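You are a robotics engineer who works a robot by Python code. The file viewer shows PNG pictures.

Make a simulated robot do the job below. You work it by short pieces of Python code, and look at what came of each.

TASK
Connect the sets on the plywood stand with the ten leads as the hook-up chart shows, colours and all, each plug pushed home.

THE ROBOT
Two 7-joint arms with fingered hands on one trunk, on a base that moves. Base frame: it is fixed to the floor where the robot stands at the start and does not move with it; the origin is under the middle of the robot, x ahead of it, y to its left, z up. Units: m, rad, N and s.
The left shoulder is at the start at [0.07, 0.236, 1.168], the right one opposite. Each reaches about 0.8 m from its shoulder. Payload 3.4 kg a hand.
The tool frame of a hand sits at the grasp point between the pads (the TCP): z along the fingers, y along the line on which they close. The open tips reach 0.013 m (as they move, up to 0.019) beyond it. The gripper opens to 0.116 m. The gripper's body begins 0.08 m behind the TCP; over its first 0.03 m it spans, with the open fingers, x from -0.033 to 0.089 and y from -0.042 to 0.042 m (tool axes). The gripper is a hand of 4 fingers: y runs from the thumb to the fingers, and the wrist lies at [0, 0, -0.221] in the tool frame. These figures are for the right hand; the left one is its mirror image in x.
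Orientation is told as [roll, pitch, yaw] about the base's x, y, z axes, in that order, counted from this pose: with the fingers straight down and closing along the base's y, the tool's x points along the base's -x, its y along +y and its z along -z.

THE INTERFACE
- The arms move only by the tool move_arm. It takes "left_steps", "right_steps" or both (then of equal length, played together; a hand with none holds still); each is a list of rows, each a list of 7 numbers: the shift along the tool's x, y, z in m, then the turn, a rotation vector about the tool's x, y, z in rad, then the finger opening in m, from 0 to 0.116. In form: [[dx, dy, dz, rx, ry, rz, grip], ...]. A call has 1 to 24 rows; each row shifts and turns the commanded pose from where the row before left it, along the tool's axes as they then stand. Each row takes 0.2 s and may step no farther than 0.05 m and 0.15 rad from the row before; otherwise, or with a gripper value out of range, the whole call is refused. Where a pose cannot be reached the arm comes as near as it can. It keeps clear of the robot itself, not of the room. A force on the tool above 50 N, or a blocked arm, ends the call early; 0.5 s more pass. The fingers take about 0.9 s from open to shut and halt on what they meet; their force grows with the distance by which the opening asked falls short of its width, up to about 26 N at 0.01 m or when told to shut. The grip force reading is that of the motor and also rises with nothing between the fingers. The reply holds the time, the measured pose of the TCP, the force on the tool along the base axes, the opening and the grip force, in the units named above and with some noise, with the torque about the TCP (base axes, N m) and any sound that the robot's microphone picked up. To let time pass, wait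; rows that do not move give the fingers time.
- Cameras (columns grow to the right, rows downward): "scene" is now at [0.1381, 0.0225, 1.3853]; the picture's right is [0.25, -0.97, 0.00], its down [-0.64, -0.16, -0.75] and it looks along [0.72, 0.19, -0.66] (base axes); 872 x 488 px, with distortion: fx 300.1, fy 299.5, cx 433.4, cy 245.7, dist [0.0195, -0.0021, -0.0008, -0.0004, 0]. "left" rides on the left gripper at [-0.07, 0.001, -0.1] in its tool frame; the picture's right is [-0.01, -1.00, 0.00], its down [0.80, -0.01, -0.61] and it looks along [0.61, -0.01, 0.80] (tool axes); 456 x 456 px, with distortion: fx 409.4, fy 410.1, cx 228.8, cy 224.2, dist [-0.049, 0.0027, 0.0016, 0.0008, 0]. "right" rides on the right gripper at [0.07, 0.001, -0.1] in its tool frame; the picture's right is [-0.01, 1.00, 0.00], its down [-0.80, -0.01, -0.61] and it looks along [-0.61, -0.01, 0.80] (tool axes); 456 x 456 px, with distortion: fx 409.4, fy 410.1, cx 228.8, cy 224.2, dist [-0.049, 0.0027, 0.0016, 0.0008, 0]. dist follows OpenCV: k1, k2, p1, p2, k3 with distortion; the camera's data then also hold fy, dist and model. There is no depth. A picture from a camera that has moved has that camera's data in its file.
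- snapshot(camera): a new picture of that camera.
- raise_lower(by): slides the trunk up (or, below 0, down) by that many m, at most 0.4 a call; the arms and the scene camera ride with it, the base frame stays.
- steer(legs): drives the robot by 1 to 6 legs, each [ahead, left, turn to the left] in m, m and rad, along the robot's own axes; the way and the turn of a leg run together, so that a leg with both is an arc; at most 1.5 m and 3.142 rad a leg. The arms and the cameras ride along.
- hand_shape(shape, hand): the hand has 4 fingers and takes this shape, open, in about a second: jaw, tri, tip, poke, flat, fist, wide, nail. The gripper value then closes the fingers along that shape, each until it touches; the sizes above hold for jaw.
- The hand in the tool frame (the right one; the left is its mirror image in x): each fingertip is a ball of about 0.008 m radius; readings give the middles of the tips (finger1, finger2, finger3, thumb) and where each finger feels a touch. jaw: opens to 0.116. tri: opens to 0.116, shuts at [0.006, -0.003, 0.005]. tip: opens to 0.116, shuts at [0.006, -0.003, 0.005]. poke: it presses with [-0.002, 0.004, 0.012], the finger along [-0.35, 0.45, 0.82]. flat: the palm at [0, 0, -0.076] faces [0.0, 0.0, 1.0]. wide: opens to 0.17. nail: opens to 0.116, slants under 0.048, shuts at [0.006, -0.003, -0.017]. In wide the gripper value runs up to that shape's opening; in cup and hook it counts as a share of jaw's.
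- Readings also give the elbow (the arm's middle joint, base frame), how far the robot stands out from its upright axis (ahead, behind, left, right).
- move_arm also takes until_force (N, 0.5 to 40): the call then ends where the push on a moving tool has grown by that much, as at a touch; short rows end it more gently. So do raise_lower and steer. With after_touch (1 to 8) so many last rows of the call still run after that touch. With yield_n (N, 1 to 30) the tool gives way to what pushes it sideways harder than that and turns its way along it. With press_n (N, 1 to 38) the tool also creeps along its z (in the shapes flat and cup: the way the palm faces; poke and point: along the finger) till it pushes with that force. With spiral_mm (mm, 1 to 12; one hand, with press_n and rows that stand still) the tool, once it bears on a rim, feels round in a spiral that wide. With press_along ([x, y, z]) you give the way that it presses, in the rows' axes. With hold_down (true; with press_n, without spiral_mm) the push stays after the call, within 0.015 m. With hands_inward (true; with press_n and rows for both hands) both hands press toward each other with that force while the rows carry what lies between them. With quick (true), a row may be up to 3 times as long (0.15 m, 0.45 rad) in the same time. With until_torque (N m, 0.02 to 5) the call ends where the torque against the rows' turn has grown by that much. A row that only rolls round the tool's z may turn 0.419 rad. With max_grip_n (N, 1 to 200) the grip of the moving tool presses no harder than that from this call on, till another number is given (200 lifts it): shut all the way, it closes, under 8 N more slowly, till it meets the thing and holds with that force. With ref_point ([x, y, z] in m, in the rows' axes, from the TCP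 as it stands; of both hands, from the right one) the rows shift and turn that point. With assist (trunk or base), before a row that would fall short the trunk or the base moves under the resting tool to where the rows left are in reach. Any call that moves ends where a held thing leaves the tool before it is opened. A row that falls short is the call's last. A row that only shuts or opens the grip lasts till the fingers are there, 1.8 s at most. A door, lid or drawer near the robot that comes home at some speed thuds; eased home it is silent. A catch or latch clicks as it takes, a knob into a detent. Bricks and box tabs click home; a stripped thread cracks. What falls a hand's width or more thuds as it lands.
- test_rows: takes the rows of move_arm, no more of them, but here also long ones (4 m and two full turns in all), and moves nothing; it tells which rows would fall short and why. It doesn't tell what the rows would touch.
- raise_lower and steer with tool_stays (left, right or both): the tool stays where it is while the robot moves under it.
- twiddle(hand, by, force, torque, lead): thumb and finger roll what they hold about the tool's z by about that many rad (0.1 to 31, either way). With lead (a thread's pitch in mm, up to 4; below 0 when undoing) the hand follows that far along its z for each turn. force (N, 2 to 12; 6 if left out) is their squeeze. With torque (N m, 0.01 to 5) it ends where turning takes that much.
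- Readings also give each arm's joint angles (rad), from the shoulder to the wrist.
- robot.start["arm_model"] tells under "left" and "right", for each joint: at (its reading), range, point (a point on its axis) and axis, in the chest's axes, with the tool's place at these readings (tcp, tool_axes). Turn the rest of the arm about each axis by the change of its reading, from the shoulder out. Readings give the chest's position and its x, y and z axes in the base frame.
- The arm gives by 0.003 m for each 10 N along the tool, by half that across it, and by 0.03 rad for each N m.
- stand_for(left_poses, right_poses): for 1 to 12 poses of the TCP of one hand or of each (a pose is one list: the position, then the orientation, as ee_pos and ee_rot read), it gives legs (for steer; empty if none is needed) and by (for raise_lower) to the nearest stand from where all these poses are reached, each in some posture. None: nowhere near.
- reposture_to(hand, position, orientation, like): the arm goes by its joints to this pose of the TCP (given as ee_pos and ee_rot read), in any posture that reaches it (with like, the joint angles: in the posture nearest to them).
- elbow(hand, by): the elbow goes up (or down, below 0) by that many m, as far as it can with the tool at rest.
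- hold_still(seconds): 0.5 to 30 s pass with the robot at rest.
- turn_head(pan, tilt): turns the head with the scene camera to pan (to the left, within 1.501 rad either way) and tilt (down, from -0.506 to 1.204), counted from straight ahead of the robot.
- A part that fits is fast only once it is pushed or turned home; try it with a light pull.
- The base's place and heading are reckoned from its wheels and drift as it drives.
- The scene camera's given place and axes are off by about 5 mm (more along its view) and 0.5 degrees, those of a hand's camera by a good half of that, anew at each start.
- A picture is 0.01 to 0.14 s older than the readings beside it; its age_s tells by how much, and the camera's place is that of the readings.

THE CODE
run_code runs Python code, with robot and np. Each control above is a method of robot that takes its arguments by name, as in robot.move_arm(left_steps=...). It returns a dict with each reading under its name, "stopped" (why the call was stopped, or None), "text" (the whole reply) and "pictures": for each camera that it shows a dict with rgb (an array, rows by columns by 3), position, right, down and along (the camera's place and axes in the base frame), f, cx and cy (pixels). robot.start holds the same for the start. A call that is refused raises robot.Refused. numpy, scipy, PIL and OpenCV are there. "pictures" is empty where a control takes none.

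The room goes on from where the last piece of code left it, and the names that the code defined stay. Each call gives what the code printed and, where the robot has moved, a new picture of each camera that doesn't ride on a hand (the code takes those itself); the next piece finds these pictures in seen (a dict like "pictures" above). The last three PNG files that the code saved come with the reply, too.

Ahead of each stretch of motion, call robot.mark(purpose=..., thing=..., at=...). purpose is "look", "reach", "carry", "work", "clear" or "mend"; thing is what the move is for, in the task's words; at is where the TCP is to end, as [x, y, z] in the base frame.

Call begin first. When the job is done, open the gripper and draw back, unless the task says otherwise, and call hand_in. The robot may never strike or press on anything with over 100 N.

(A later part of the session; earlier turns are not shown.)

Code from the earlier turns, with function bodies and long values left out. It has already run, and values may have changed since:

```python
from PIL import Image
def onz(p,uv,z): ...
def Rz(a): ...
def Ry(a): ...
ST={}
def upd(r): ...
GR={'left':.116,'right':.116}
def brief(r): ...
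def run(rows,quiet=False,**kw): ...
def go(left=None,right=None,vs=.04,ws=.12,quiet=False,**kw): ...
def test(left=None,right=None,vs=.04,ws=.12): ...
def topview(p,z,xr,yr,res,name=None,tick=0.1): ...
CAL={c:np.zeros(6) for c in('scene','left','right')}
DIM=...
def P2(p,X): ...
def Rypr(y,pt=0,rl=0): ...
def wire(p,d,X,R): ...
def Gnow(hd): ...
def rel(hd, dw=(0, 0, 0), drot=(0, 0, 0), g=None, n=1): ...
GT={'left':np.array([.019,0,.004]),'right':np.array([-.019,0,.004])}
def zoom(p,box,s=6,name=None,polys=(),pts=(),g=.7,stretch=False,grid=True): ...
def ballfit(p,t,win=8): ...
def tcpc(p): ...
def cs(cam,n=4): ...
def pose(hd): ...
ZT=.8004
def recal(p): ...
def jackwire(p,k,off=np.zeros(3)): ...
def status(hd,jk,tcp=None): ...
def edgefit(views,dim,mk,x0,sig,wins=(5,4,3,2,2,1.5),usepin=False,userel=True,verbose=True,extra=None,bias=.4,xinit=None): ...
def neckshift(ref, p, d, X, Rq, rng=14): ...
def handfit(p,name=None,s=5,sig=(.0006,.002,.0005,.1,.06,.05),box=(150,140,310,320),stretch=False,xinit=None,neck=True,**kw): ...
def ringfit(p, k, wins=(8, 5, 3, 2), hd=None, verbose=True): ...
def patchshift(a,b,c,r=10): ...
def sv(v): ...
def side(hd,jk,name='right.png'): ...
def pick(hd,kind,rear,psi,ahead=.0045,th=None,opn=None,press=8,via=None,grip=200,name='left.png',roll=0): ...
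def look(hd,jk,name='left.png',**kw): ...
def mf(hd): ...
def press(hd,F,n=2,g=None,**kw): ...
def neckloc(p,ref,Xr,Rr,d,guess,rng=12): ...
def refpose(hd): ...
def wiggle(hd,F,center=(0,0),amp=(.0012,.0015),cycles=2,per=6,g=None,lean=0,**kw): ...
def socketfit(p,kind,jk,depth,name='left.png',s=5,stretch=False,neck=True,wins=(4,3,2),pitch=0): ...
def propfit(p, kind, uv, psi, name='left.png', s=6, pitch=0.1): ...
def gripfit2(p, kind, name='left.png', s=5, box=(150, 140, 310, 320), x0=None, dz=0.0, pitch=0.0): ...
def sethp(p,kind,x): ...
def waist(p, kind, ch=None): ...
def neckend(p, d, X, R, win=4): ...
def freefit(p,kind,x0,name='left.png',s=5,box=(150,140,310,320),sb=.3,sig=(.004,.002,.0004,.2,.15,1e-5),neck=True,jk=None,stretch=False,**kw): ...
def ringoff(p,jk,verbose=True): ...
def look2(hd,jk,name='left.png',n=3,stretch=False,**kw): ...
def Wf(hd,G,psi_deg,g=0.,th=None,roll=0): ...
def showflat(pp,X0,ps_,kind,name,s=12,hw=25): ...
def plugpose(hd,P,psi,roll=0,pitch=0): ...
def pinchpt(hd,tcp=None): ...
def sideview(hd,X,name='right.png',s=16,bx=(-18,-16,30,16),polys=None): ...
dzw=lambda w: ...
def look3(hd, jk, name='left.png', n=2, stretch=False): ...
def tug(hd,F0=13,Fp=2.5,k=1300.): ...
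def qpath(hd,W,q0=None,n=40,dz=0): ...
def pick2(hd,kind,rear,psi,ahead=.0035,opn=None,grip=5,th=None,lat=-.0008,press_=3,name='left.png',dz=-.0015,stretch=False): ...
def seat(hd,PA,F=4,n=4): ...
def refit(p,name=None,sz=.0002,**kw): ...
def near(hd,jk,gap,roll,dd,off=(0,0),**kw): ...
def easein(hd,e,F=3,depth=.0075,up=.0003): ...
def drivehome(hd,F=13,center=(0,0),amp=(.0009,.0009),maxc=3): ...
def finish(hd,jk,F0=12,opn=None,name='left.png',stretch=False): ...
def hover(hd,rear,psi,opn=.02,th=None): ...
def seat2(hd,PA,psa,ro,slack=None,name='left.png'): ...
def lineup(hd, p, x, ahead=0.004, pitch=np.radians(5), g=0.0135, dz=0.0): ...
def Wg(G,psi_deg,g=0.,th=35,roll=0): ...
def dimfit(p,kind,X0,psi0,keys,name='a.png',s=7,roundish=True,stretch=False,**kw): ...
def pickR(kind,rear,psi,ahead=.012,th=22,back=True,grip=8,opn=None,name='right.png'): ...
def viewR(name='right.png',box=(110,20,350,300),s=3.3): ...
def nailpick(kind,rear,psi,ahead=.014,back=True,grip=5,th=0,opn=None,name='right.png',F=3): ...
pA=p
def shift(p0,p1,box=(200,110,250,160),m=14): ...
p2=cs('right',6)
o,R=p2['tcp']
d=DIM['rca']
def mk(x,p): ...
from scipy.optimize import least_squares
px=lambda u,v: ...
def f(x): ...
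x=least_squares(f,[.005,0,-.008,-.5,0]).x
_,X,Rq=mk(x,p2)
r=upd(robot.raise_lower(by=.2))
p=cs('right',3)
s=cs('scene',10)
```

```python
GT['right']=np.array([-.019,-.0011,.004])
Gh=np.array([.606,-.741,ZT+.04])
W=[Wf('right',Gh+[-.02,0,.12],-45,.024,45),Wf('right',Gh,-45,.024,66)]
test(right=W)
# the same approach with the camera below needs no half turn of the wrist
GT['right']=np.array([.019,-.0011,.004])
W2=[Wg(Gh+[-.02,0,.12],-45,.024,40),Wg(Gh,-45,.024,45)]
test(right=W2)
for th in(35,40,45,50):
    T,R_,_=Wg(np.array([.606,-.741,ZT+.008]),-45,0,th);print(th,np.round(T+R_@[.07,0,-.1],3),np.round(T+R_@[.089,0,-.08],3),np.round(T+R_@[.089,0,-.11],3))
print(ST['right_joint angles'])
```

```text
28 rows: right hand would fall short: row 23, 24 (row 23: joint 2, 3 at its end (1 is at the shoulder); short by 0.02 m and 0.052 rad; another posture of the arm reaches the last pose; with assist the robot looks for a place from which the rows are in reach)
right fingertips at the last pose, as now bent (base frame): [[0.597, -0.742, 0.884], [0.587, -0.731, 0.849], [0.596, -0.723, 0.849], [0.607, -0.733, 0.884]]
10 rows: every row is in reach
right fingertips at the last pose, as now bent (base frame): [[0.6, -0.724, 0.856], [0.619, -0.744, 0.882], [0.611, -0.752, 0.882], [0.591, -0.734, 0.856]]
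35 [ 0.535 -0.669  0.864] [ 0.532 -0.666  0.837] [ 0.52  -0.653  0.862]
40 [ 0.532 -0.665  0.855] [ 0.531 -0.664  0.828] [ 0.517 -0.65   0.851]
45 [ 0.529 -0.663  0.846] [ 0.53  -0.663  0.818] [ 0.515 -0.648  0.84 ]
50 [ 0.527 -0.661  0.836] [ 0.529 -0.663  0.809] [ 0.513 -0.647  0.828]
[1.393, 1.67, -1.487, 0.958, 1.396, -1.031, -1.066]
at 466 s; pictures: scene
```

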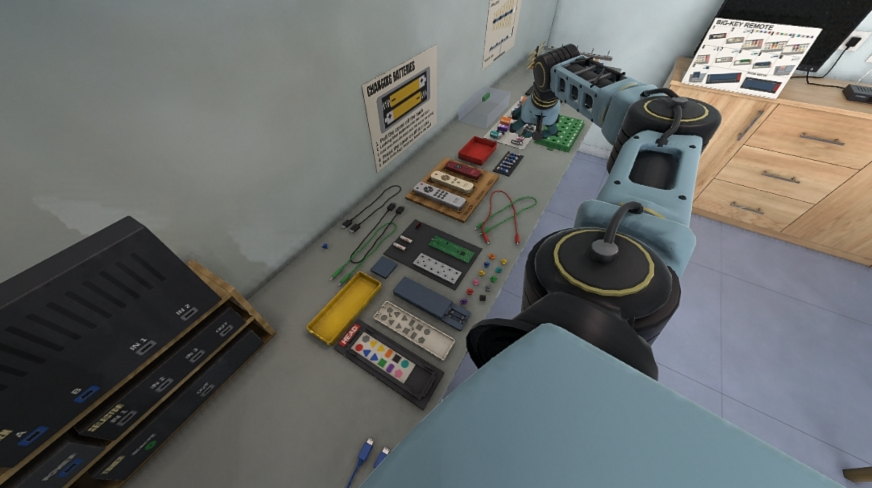

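```python
W2=[Wg(Gh+[-.01,-.02,.12],-50,.03,33),Wg(Gh,-45,.024,33)]
robot.mark(purpose='mend',thing='red lead',at=W2[-1][0].tolist())
r=upd(robot.hand_shape(shape='jaw',hand='right'));GR['right']=.114
r=go(right=W2)
p=cs('right',6);Image.fromarray(zoom(p,(60,0,400,300),3,None,grid=False)[::-1,::-1].copy()).save('right.png');zoom(p,(120,0,340,180),4.5,'a.png')
```

```text
t=469.6 stopped=None
 l p=[0.6153, 0.3305, 1.0897] e=[0.005, -1.254, -0.176] F=[0.0, -0.3, 0.8] gap=0.0209 gf=0.0 elb=[0.2102, 0.3841, 1.39] q=[0.89, 2.31, -1.83, 2.44, -1.82, -0.52, -1.64]
 r p=[0.62, -0.7493, 0.8561] e=[-0.001, -0.581, -0.787] F=[-0.3, -0.8, -0.3] gap=0.0250 gf=0.1 elb=[0.3527, -0.5834, 1.2787] q=[1.14, 1.61, -2.06, 1.43, 0.71, -0.31, -0.09]
  >> right joints allow a turn about the tool's z of: [3.142, -2.967]
at 470 s; pictures: scene, right.png, a.png
```

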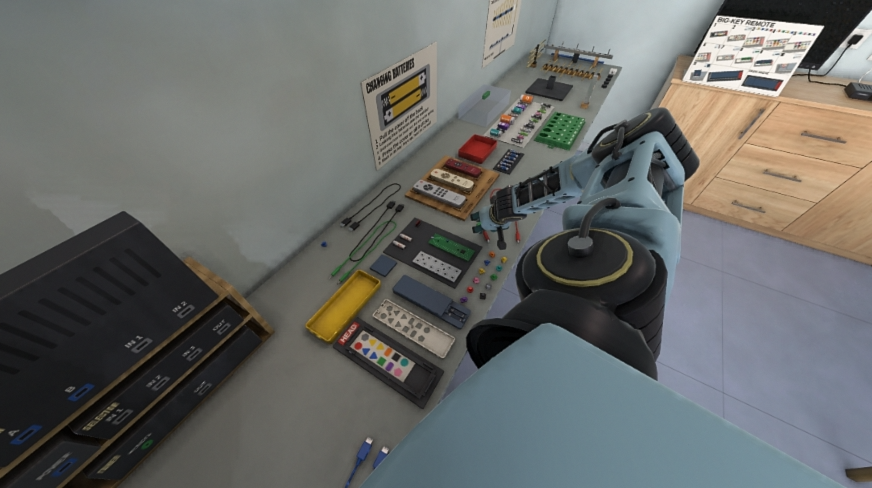

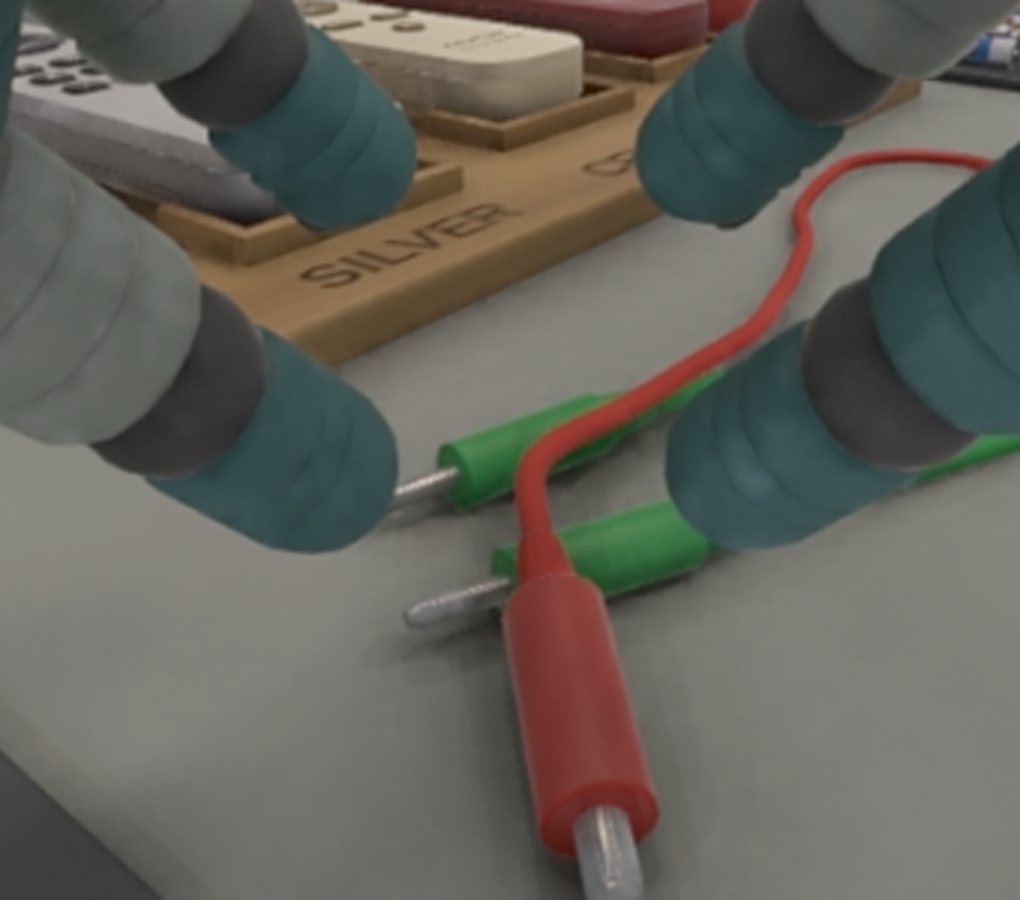

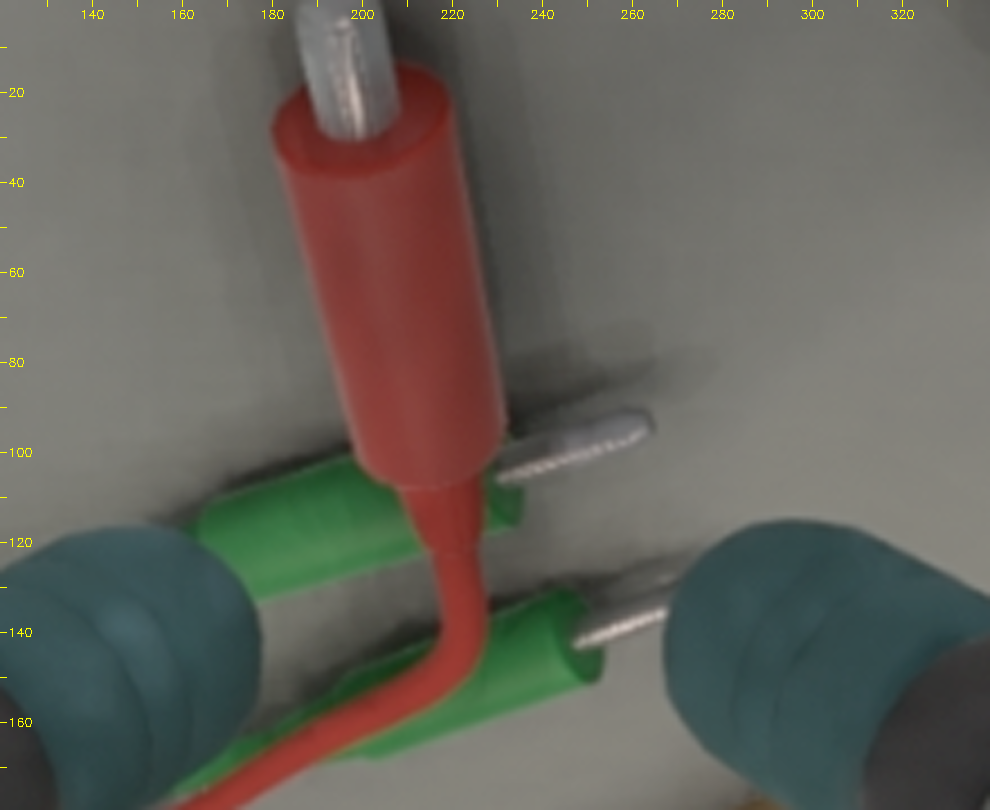

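```python
pH=p;d=DIM['rca']
def mk(x,p):
    Rq=Rypr(x[2],x[3]);F=np.array([x[0],x[1],ZT+d['R']*np.cos(x[3])+x[4]]);return d,F-Rq[:,0]*d['L'],Rq
F0=onz(p,(200,26),ZT+.006)
x,M=edgefit([p],None,mk,[F0[0],F0[1],np.radians(140),.25,0],[.004,.004,.3,.2,.0015],usepin=True,bias=.15);_,XA,RA=mk(x,p);print(XA,np.degrees(x[2:4]),x[4])
zoom(p,(150,0,290,140),6,'a.png',wire(p,d,XA,RA),[(m[6],(255,0,0)) for m in M[::3]])
X1=onz(p,(202,158),ZT+.005);F1=onz(p,(247,142),ZT+.005);ps1=np.arctan2(*(F1-X1)[1::-1]);print('g1',X1,np.degrees(ps1),np.linalg.norm(F1-X1))
X2=onz(p,(168,122),ZT+.005);F2=onz(p,(230,106),ZT+.005);T2=onz(p,(264,94),ZT+.005);ps2=np.arctan2(*(T2-X2)[1::-1]);print('g2',X2,np.degrees(ps2),np.linalg.norm(F2-X2),np.linalg.norm(T2-F2))
for s_ in (0,.004,.008,.012,.016):
    Pp=XA+RA[:,0]*s_;out=[]
    for lat in(-.019,-.012,.012,.019):
        C_=Pp+RA[:,1]*lat;v=Rz(-ps2)@(C_-X2);out.append(np.round(v[:2]*1e3,1).tolist())
    print(s_,round((Pp[2]-ZT)*1e3,1),out)
```

```text
edges 159 med 0.39 outl 0.11 bias -0.13; [ 0.6229 -0.7579  0.8097] [142.9434  12.8535] -0.0030480647799795793
g1 [ 0.6526 -0.7997  0.8054] 78.79442228669137 0.025012489639598696
g2 [ 0.623  -0.7866  0.8054] 69.44412321807589 0.02705660913686517 0.01427413828644289
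0 9.3 [[45.0, 4.8], [38.3, 6.8], [15.3, 13.6], [8.6, 15.6]]
0.004 8.4 [[46.2, 8.6], [39.4, 10.6], [16.4, 17.4], [9.7, 19.4]]
0.008 7.5 [[47.3, 12.3], [40.5, 14.3], [17.5, 21.1], [10.8, 23.1]]
0.012 6.6 [[48.4, 16.1], [41.7, 18.0], [18.6, 24.9], [11.9, 26.9]]
0.016 5.7 [[49.5, 19.8], [42.8, 21.8], [19.8, 28.6], [13.0, 30.6]]
at 470 s; pictures: a.png
```

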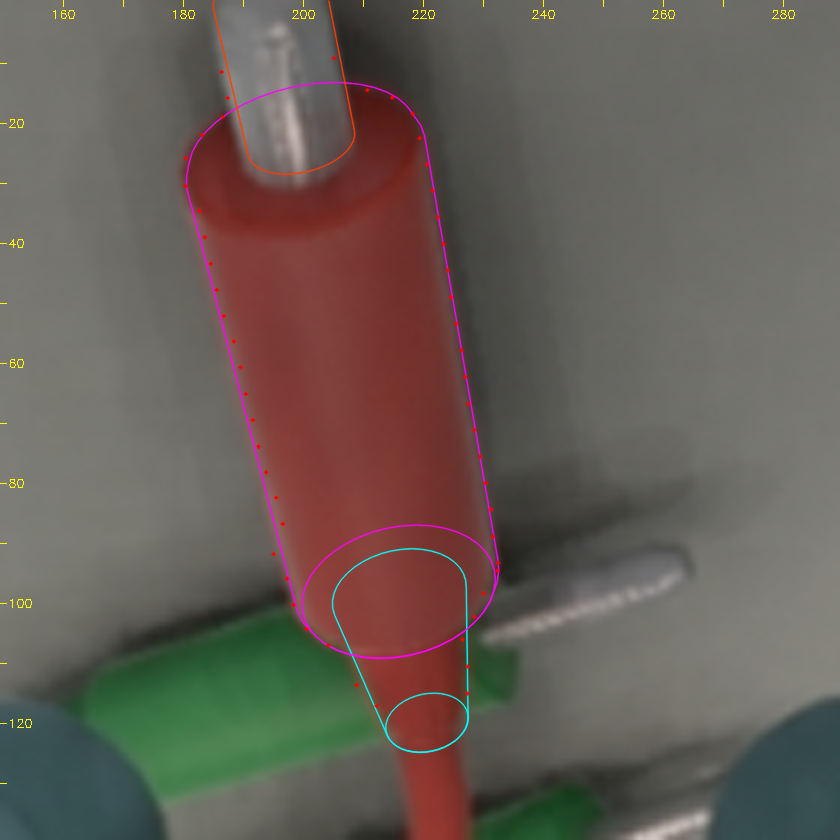

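```python
def toolfit(p,kind,x0,sig=(.004,.004,.004,.3,.2),name=None,box=(130,60,330,260),**kw):
    o,R=p['tcp'];d=DIM[kind]
    mk=lambda x,p:(d,o+R@np.array(x[:3]),R@Ry(x[3])@Rz(x[4]))
    x,M=edgefit([p],None,mk,x0,sig,usepin=True,**kw);_,X,Rq=mk(x,p)
    if name: zoom(p,box,4.5,name,wire(p,d,X,Rq),[(m[6],(255,0,0)) for m in M[::3]])
    return x,R.T@(X-o),R.T@Rq
for b in(.05,.4):
    x,X,Rq=toolfit(pA,'rca',[.005,0,-.013,0,0],name='a.png',bias=b);s_=(.019-X[0])/Rq[0,0];print(np.round(x[:3]*1e3,1),np.degrees(x[3:]),'at the pinch',np.round((X+Rq[:,0]*s_)*1e3,1))
print(CAL['right'],CAL['left'])
for sy in(-1,1):
    print(ballfit(pA,np.array([.019,sy*.011,-.0175]),8))
```

```text
edges 180 med 0.34 outl 0.11 bias -0.00; [  4.3  -0.6 -12.8] [-5.6868  0.5097] at the pinch [ 19.   -0.5 -11.3]
edges 179 med 0.34 outl 0.11 bias -0.02; [  4.3  -0.6 -12.9] [-5.5213  0.5171] at the pinch [ 19.   -0.5 -11.5]
[ 0.0005 -0.0004  0.0012  0.0038  0.0002  0.0019] [-0.0003  0.0001 -0.0012 -0.0039 -0.0048  0.0005]
(array([174.5461, 189.0407]), array([-0.0006,  0.0005]), np.float64(0.22261583053943432))
(array([270.5563, 187.724 ]), array([-0.0002,  0.0004]), np.float64(0.3144009706776922))
at 470 s; pictures: a.png
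```

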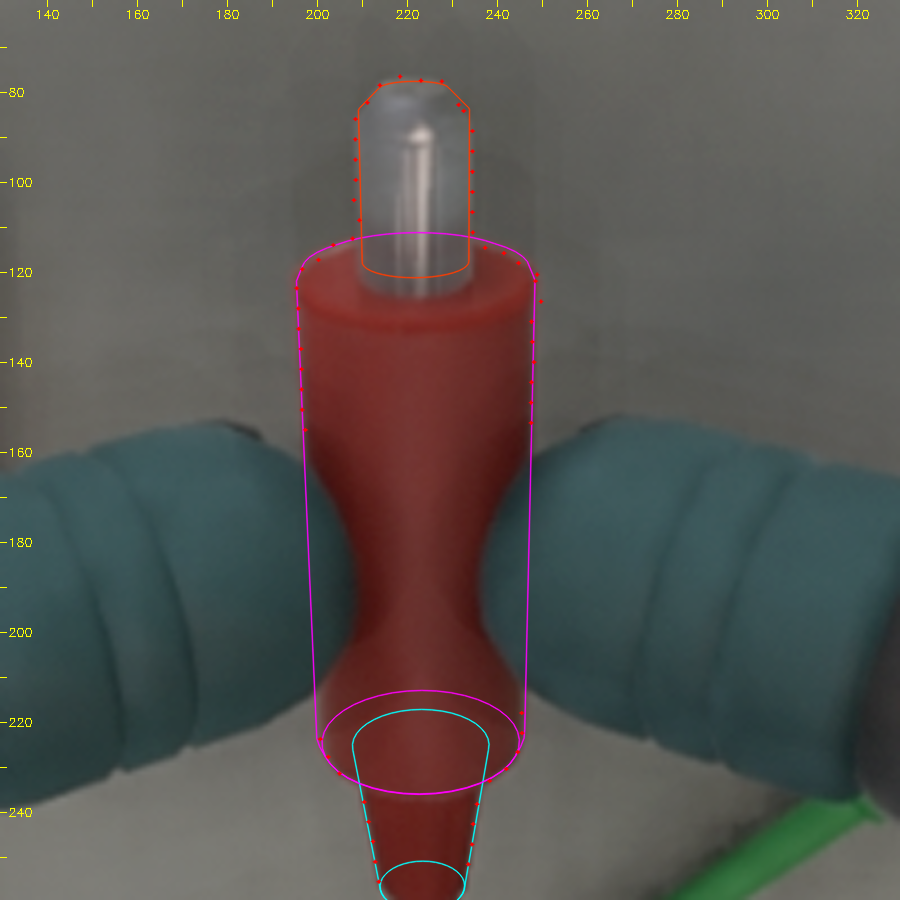

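```python
psA=np.degrees(np.arctan2(RA[1,0],RA[0,0]))-180
Pp=XA+RA[:,0]*.0045
W=[Wg(Pp+[0,0,.014]+Rz(np.radians(psA))@[-.003,0,0],psA,.019,43),Wg(Pp+[0,0,.001],psA,.019,45)]
robot.mark(purpose='reach',thing='red lead',at=W[-1][0].tolist())
r=go(right=W,vs=.008,ws=.06,until_force=4)
print(Gnow('right')-Pp,r['right_fingertips'])
def relfit(p,kind,X,Rw,name='a.png',sig=(.003,.003,.003,.2,.1),box=(140,50,310,220),**kw):
    # plug near a world pose guess; tells where its axis passes the pinch point
    d=DIM[kind];ps=np.arctan2(Rw[1,0],Rw[0,0]);pt=-np.arcsin(Rw[2,0]);hd=p['cam']
    mk=lambda x,p:(d,np.array(x[:3]),Rypr(x[3],x[4]))
    x,M=edgefit([p],None,mk,list(X)+[ps,pt],sig,usepin=True,bias=.1,**kw);_,X,Rq=mk(x,p);o,R=p['tcp'];G=o+R@GT[hd]
    g=Rq.T@(G-X);print('G from the rear face (ahead,left,up) mm',np.round(g*1e3,2),'yaw %.1f pitch %.1f'%tuple(np.degrees(x[3:])),'skew %.1f'%np.degrees(np.arcsin(R[:,1]@Rq[:,0])))
    im=zoom(p,box,5,None,wire(p,d,X,Rq),[(m[6],(255,0,0)) for m in M[::3]]+[(P2(p,G)[0],(0,255,0))],grid=False)
    Image.fromarray(im[::-1,::-1].copy() if GT[hd][0]>0 and hd=='right' else im).save(name);return X,Rq,g
p=cs('right',5);X_,R_,g=relfit(p,'rca',XA,RA)
```

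```text
t=471.8 stopped=None
 l p=[0.6154, 0.3305, 1.0897] e=[0.005, -1.254, -0.178] F=[0.4, -0.1, -0.2] gap=0.0209 gf=0.0 elb=[0.2102, 0.3841, 1.39] q=[0.89, 2.31, -1.83, 2.44, -1.82, -0.52, -1.64]
 r p=[0.6272, -0.7597, 0.8272] e=[-0.003, -0.786, -0.649] F=[-0.5, 0.4, 0.6] gap=0.0184 gf=0.1 elb=[0.3796, -0.578, 1.2497] q=[0.96, 1.46, -2.13, 1.28, -0.66, -0.35, 1.3]
  >> right joints allow a turn about the tool's z of: [1.745, -4.363]
[-0.002   0.001   0.0016] [[0.0189, 0.0171, 0.005], [-0.019, 0.0184, 0.0043], [-0.0184, -0.0165, 0.0052], [0.0194, -0.0179, 0.0049]]
edges 169 med 0.26 outl 0.09 bias 0.01; G from the rear face (ahead,left,up) mm [5.79 0.94 0.74] yaw 142.6 pitch 10.9 skew 0.2
at 472 s; pictures: scene, a.png
```

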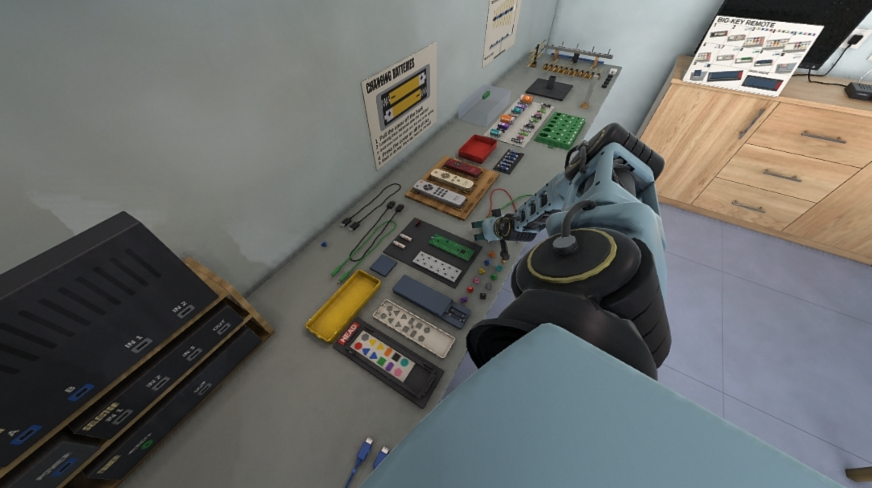

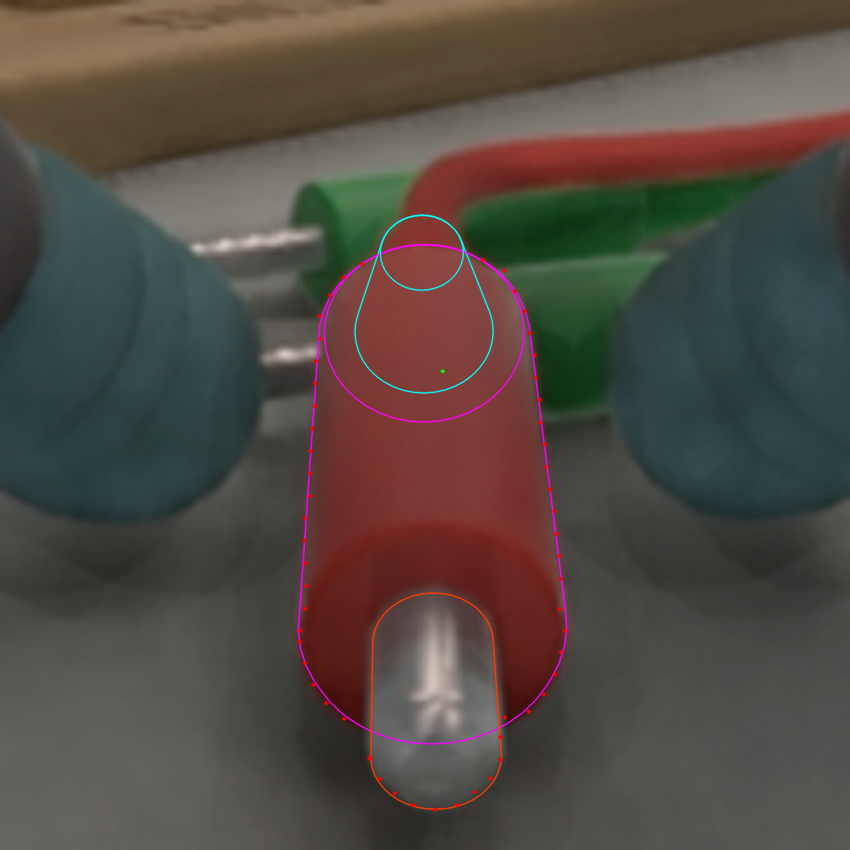

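```python
r=run({'right':rel('right',-R_[:,2]*.0011-R_[:,1]*.0005,g=.019)+[[0,0,0,0,0,0,.019]]+[[0,0,0,0,0,0,0.]]},max_grip_n=10)
print(r['right_fingertips'])
p=cs('right',5);X_,R_,g=relfit(p,'rca',X_,R_)
```

```text
t=473.2 stopped=None
 l p=[0.6142, 0.332, 1.0897] e=[0.005, -1.255, -0.177] F=[-0.4, -1.9, 0.2] gap=0.0209 gf=0.0 elb=[0.2102, 0.3841, 1.39] q=[0.89, 2.31, -1.83, 2.44, -1.82, -0.52, -1.64]
 r p=[0.6268, -0.7602, 0.826] e=[-0.002, -0.785, -0.65] F=[-0.1, 0.3, 4.5] gap=0.0056 gf=1.9 elb=[0.3821, -0.5786, 1.2477] q=[0.96, 1.46, -2.13, 1.28, -0.67, -0.35, 1.31]
  >> left_mean force: [0.04, -0.26, 0.12] | right_mean force: [-0.31, 0.62, 4.0] | right_touch: [[0.0224, 0.0139, 0.0112], -, -, [0.0176, -0.0051, 0.0052]] | right joints allow a turn about the tool's z of: [1.745, -4.363]
[[0.0191, 0.0139, 0.0045], [-0.0191, 0.0086, 0.0049], [-0.0193, -0.0071, 0.0046], [0.0175, -0.0115, 0.005]]
edges 56 med 0.20 outl 0.05 bias -0.00; G from the rear face (ahead,left,up) mm [6.51 1.33 1.35] yaw 146.8 pitch 9.9 skew -4.0
at 473 s; pictures: scene, a.png
```

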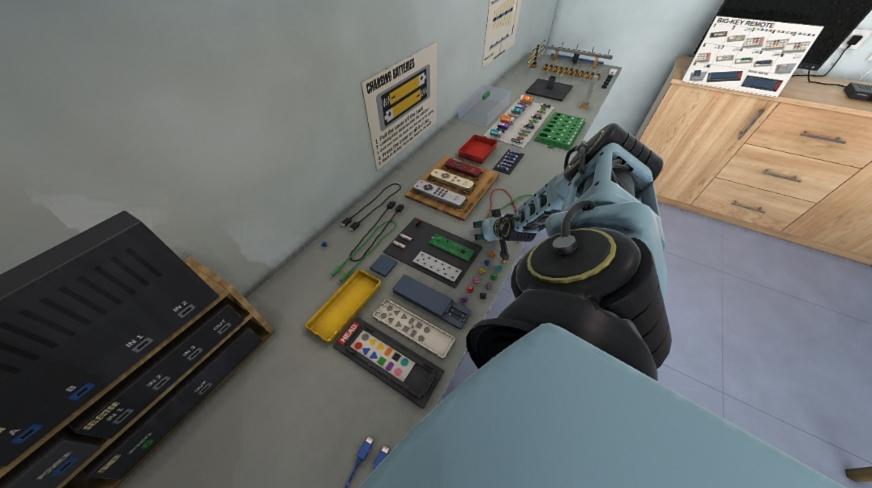

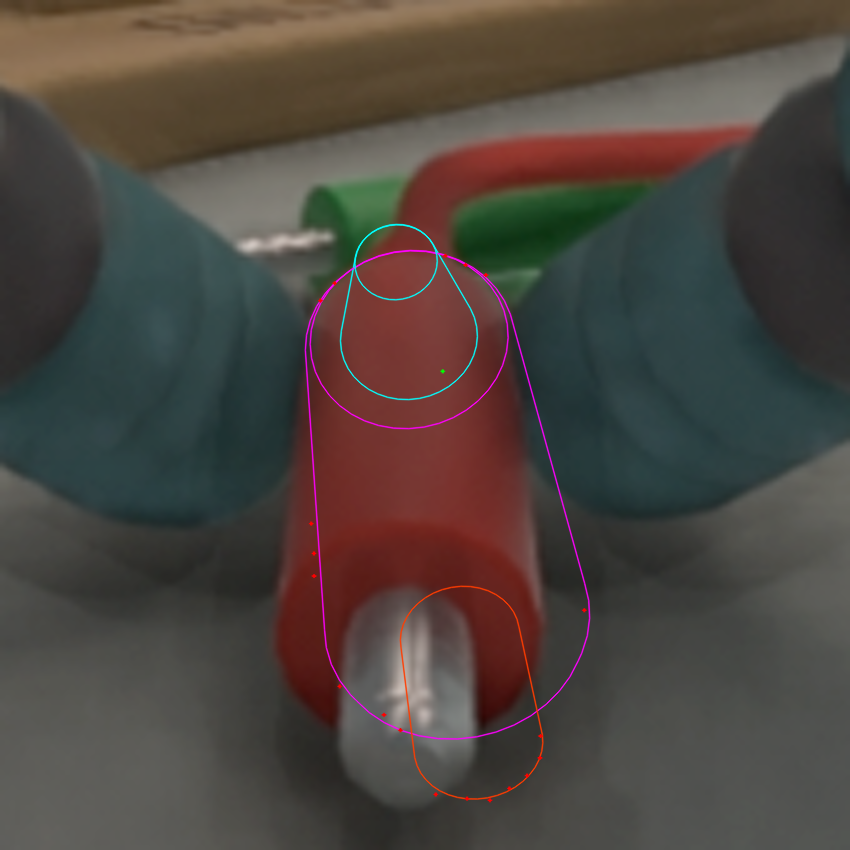

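```python
X_,R_,g=relfit(p,'rca',X_,Rypr(np.radians(142.6),np.radians(11)),wins=(7,5,4,3,2,1.5))
r=run({'right':rel('right',(0,0,.0012),g=0.)+[[0,0,0,0,0,0,0.]]*2},max_grip_n=10)
print(r['right_fingertips'])
p=cs('right',5);X_,R_,g=relfit(p,'rca',X_,R_,wins=(7,5,4,3,2,1.5))
```

```text
edges 112 med 0.33 outl 0.06 bias 0.01; G from the rear face (ahead,left,up) mm [5.72 1.72 1.1 ] yaw 141.7 pitch 9.8 skew 1.1
t=474.1 stopped=None
 l p=[0.6142, 0.3318, 1.0899] e=[0.007, -1.256, -0.176] F=[-0.3, 0.1, 0.1] gap=0.0209 gf=0.0 elb=[0.2102, 0.3841, 1.39] q=[0.89, 2.31, -1.83, 2.44, -1.82, -0.52, -1.64]
 r p=[0.6268, -0.7603, 0.8261] e=[-0.003, -0.785, -0.648] F=[-0.6, 0.0, 2.4] gap=0.0036 gf=4.3 elb=[0.382, -0.5765, 1.2495] q=[0.96, 1.46, -2.13, 1.28, -0.66, -0.35, 1.3]
  >> left_mean force: [-0.3, 0.02, -0.05] | right_mean force: [-0.05, 0.67, 1.5] | right_touch: [[0.0201, 0.0085, 0.0075], -, -, [0.0185, -0.005, 0.0044]] | right joints allow a turn about the tool's z of: [1.745, -4.363]
[[0.0189, 0.013, 0.0051], [-0.0188, 0.007, 0.0036], [-0.0184, -0.0053, 0.0042], [0.0187, -0.0111, 0.0048]]
edges 105 med 0.30 outl 0.07 bias 0.01; G from the rear face (ahead,left,up) mm [4.78 1.66 0.23] yaw 142.4 pitch 9.6 skew 0.4
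at 474 s; pictures: scene, a.png
```

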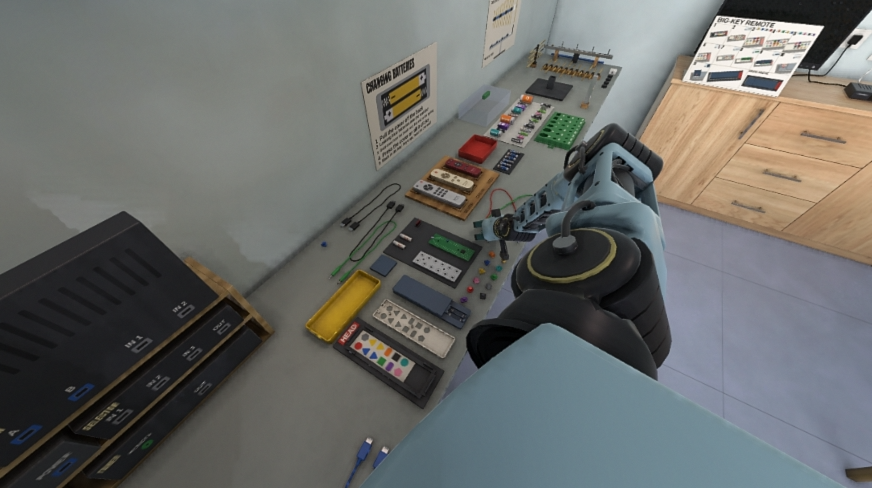

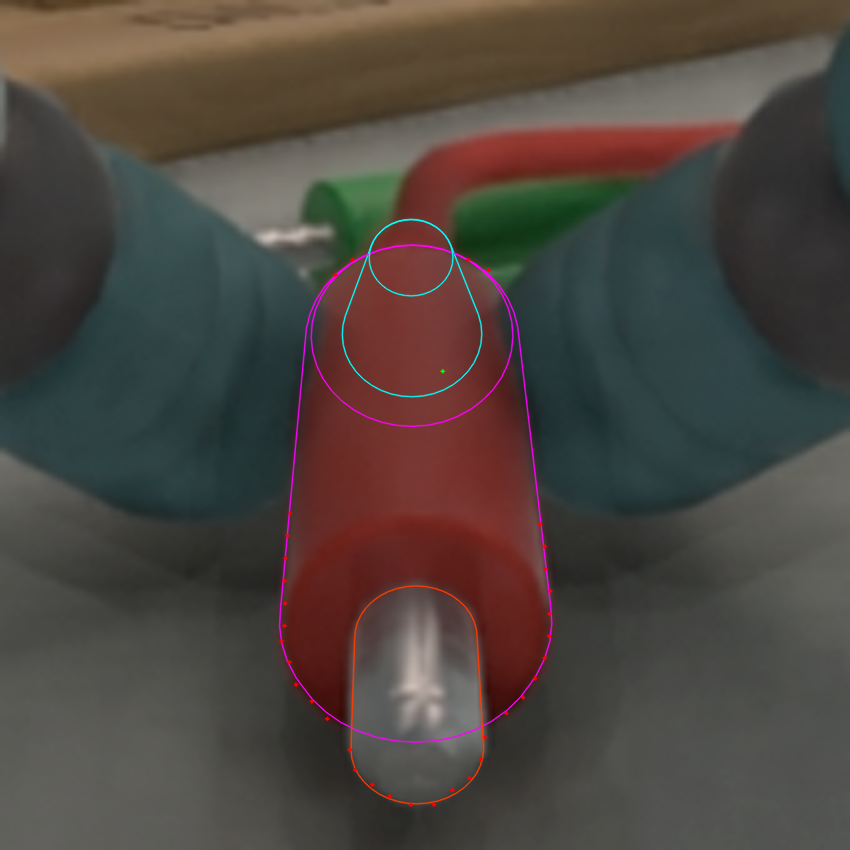

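```python
pB=p;G0=Gnow('right');o,R=pB['tcp'];REL=(R.T@(X_-o),R.T@R_)
def heldR(name='a.png',kind='rca'):
    global REL
    p=cs('right',3);o,R=p['tcp'];x0=list(REL[0])+[np.arctan2(-REL[1][2,0],REL[1][0,0]),np.arcsin(REL[1][1,0])]
    x,X,Rq=toolfit(p,kind,x0,sig=(.002,.002,.002,.2,.1),bias=.1,wins=(7,5,4,3,2,1.5));REL=(X,Rq)
    g=Rq.T@(GT['right']-X);print('G from rear',np.round(g*1e3,2),'pitch,skew',np.round(np.degrees(x[3:]),1))
    Image.fromarray(zoom(p,(140,30,310,220),4.5,None,wire(p,DIM[kind],o+R@X,R@Rq),grid=False)[::-1,::-1].copy()).save(name);return p
robot.mark(purpose='carry',thing='red lead',at=Wg([.615,-.775,.90],psA,0,40)[0].tolist())
r=go(right=[Wg(G0+[0,0,.02],psA,0,45),Wg([.615,-.775,.90],psA-3,0,40)],vs=.018)
p=heldR()
```

```text
t=476.0 stopped=None
 l p=[0.6132, 0.3316, 1.0897] e=[0.009, -1.256, -0.178] F=[0.6, 0.0, 0.1] gap=0.0209 gf=0.0 elb=[0.2102, 0.3841, 1.39] q=[0.89, 2.31, -1.83, 2.44, -1.82, -0.52, -1.64]
 r p=[0.6258, -0.782, 0.9155] e=[-0.002, -0.702, -0.694] F=[-0.4, 0.0, 0.3] gap=0.0045 gf=4.2 elb=[0.3348, -0.5858, 1.303] q=[0.76, 1.74, -1.64, 1.47, 0.56, -0.2, -0.04]
  >> right_touch: [[0.0194, 0.007, 0.0045], -, -, [0.0185, -0.0048, 0.0052]] | right joints allow a turn about the tool's z of: [4.538, -5.411]
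edges 108 med 0.38 outl 0.11 bias -0.02; G from rear [ 5.85 -1.53 -1.23] pitch,skew [35.4  0.9]
at 476 s; pictures: scene, a.png
```

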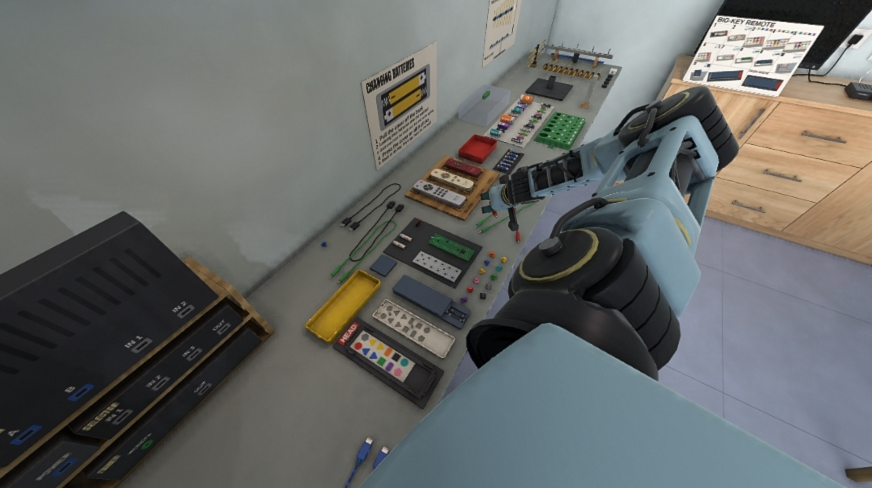

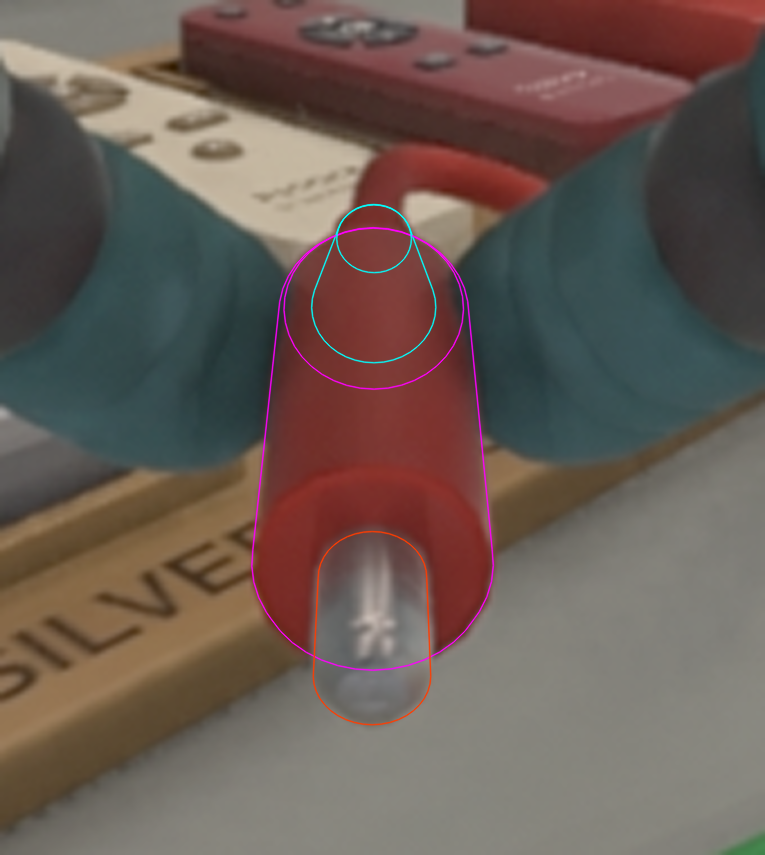

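```python
W=[Wg([.62,-.84,1.0],-52,0,35),Wg([.62,-.90,1.12],-62,0,38)]
test(right=W)
robot.mark(purpose='carry',thing='red lead',at=W[-1][0].tolist())
r=go(right=W,vs=.03)
p=heldR()
s=cs('scene',3);zoom(s,(440,90,640,330),4,'b.png')
```

```text
8 rows: every row is in reach
right fingertips at the last pose, as now bent (base frame): [[0.631, -0.897, 1.116], [0.64, -0.926, 1.14], [0.628, -0.932, 1.14], [0.61, -0.908, 1.118]]
t=479.2 stopped=None
 l p=[0.6132, 0.3314, 1.0897] e=[0.009, -1.256, -0.178] F=[0.0, 1.3, 0.3] gap=0.0209 gf=0.2 elb=[0.2093, 0.3833, 1.3896] q=[0.9, 2.3, -1.84, 2.44, -1.82, -0.52, -1.64]
 r p=[0.627, -0.9165, 1.132] e=[0.003, -0.661, -1.092] F=[0.8, 0.2, -0.8] gap=0.0051 gf=4.8 elb=[0.3452, -0.5819, 1.3246] q=[0.74, 1.74, -0.91, 1.02, 1.44, -0.9, -1.03]
  >> right_touch: [[0.0192, 0.0069, 0.0045], -, -, [0.0174, -0.0058, 0.0043]] | right joints allow a turn about the tool's z of: [4.014, -1.92]
edges 95 med 0.42 outl 0.08 bias -0.01; G from rear [ 5.87 -1.33 -0.96] pitch,skew [39.6  1.1]
at 479 s; pictures: scene, a.png, b.png
```

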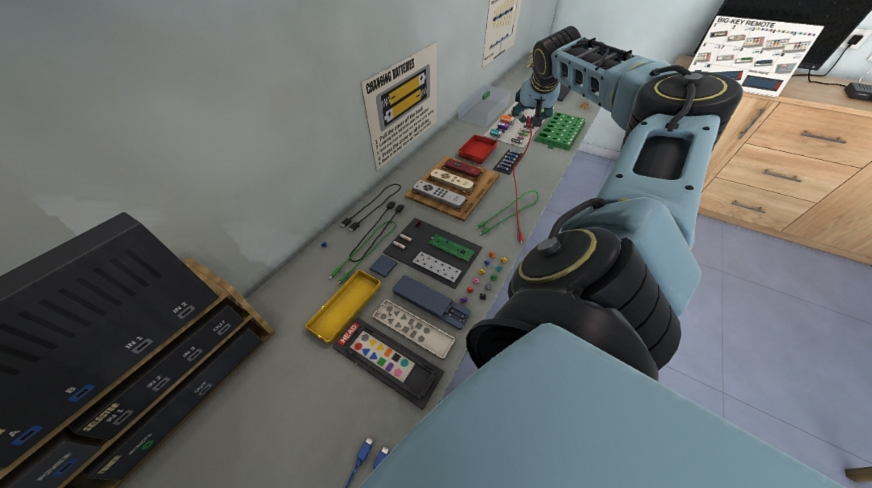

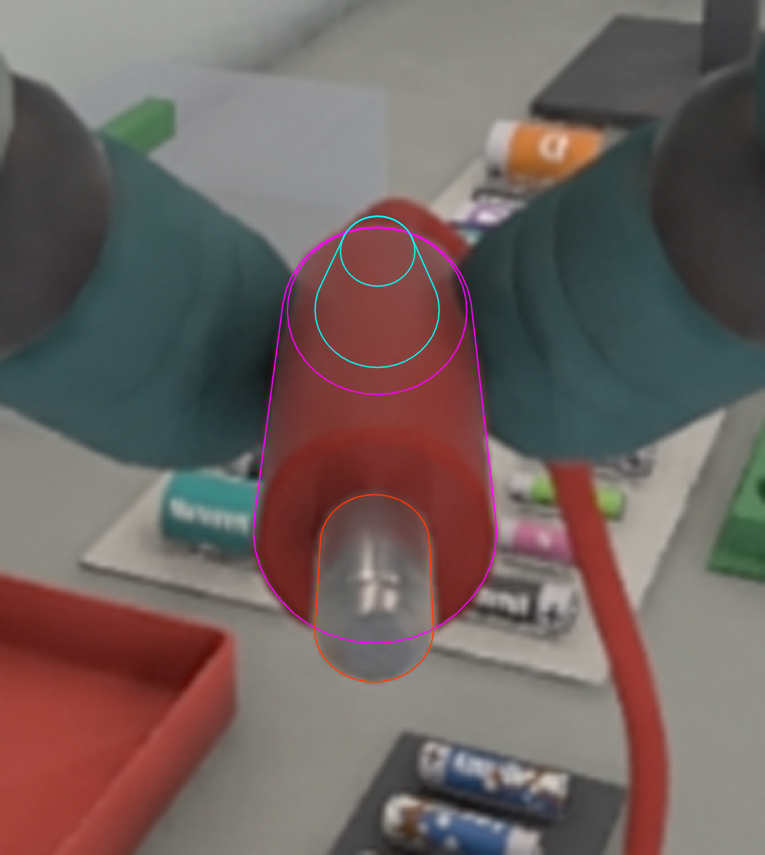

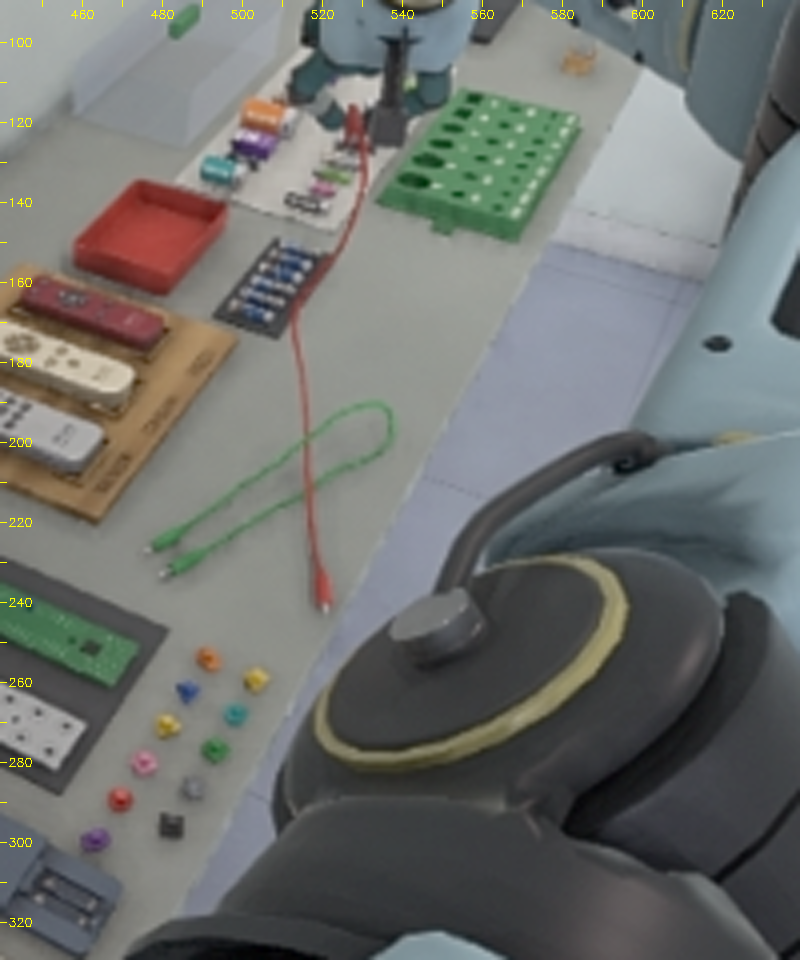

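```python
robot.mark(purpose='carry',thing='red lead',at=Wg([.63,-.88,1.40],-62,0,42)[0].tolist())
r=upd(robot.raise_lower(by=.12));print(r['stopped'],r['chest position'])
if not r['stopped']:
    W=[Wg([.63,-.89,1.32],-62,0,42)]
    test(right=W+[Wg([.63,-.86,1.42],-58,0,48)])
    r=go(right=W,vs=.025)
p=heldR()
s=cs('scene',3);zoom(s,(440,90,640,330),4,'b.png')
```

```text
None [0.2728, -0.0747, 1.4162]
6 rows: every row is in reach
right fingertips at the last pose, as now bent (base frame): [[0.64, -0.853, 1.42], [0.647, -0.878, 1.449], [0.637, -0.884, 1.449], [0.62, -0.866, 1.422]]
t=483.4 stopped=None
 l p=[0.6149, 0.3309, 1.2102] e=[0.009, -1.256, -0.178] F=[0.7, 0.1, -0.7] gap=0.0209 gf=0.0 elb=[0.2065, 0.3828, 1.5122] q=[0.9, 2.3, -1.84, 2.44, -1.82, -0.52, -1.65]
 r p=[0.6361, -0.8993, 1.3375] e=[0.006, -0.73, -1.078] F=[1.0, 0.1, -1.2] gap=0.0051 gf=4.7 elb=[0.33, -0.5798, 1.4602] q=[0.82, 1.8, -0.76, 1.14, 1.31, -1.06, -1.0]
  >> right_touch: [[0.0192, 0.0068, 0.0054], -, -, [0.0174, -0.005, 0.004]] | right joints allow a turn about the tool's z of: [4.014, -1.92]
edges 85 med 0.32 outl 0.07 bias 0.00; G from rear [ 5.26 -1.27 -0.68] pitch,skew [44.4  1.1]
at 486 s; pictures: scene, a.png, b.png
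```

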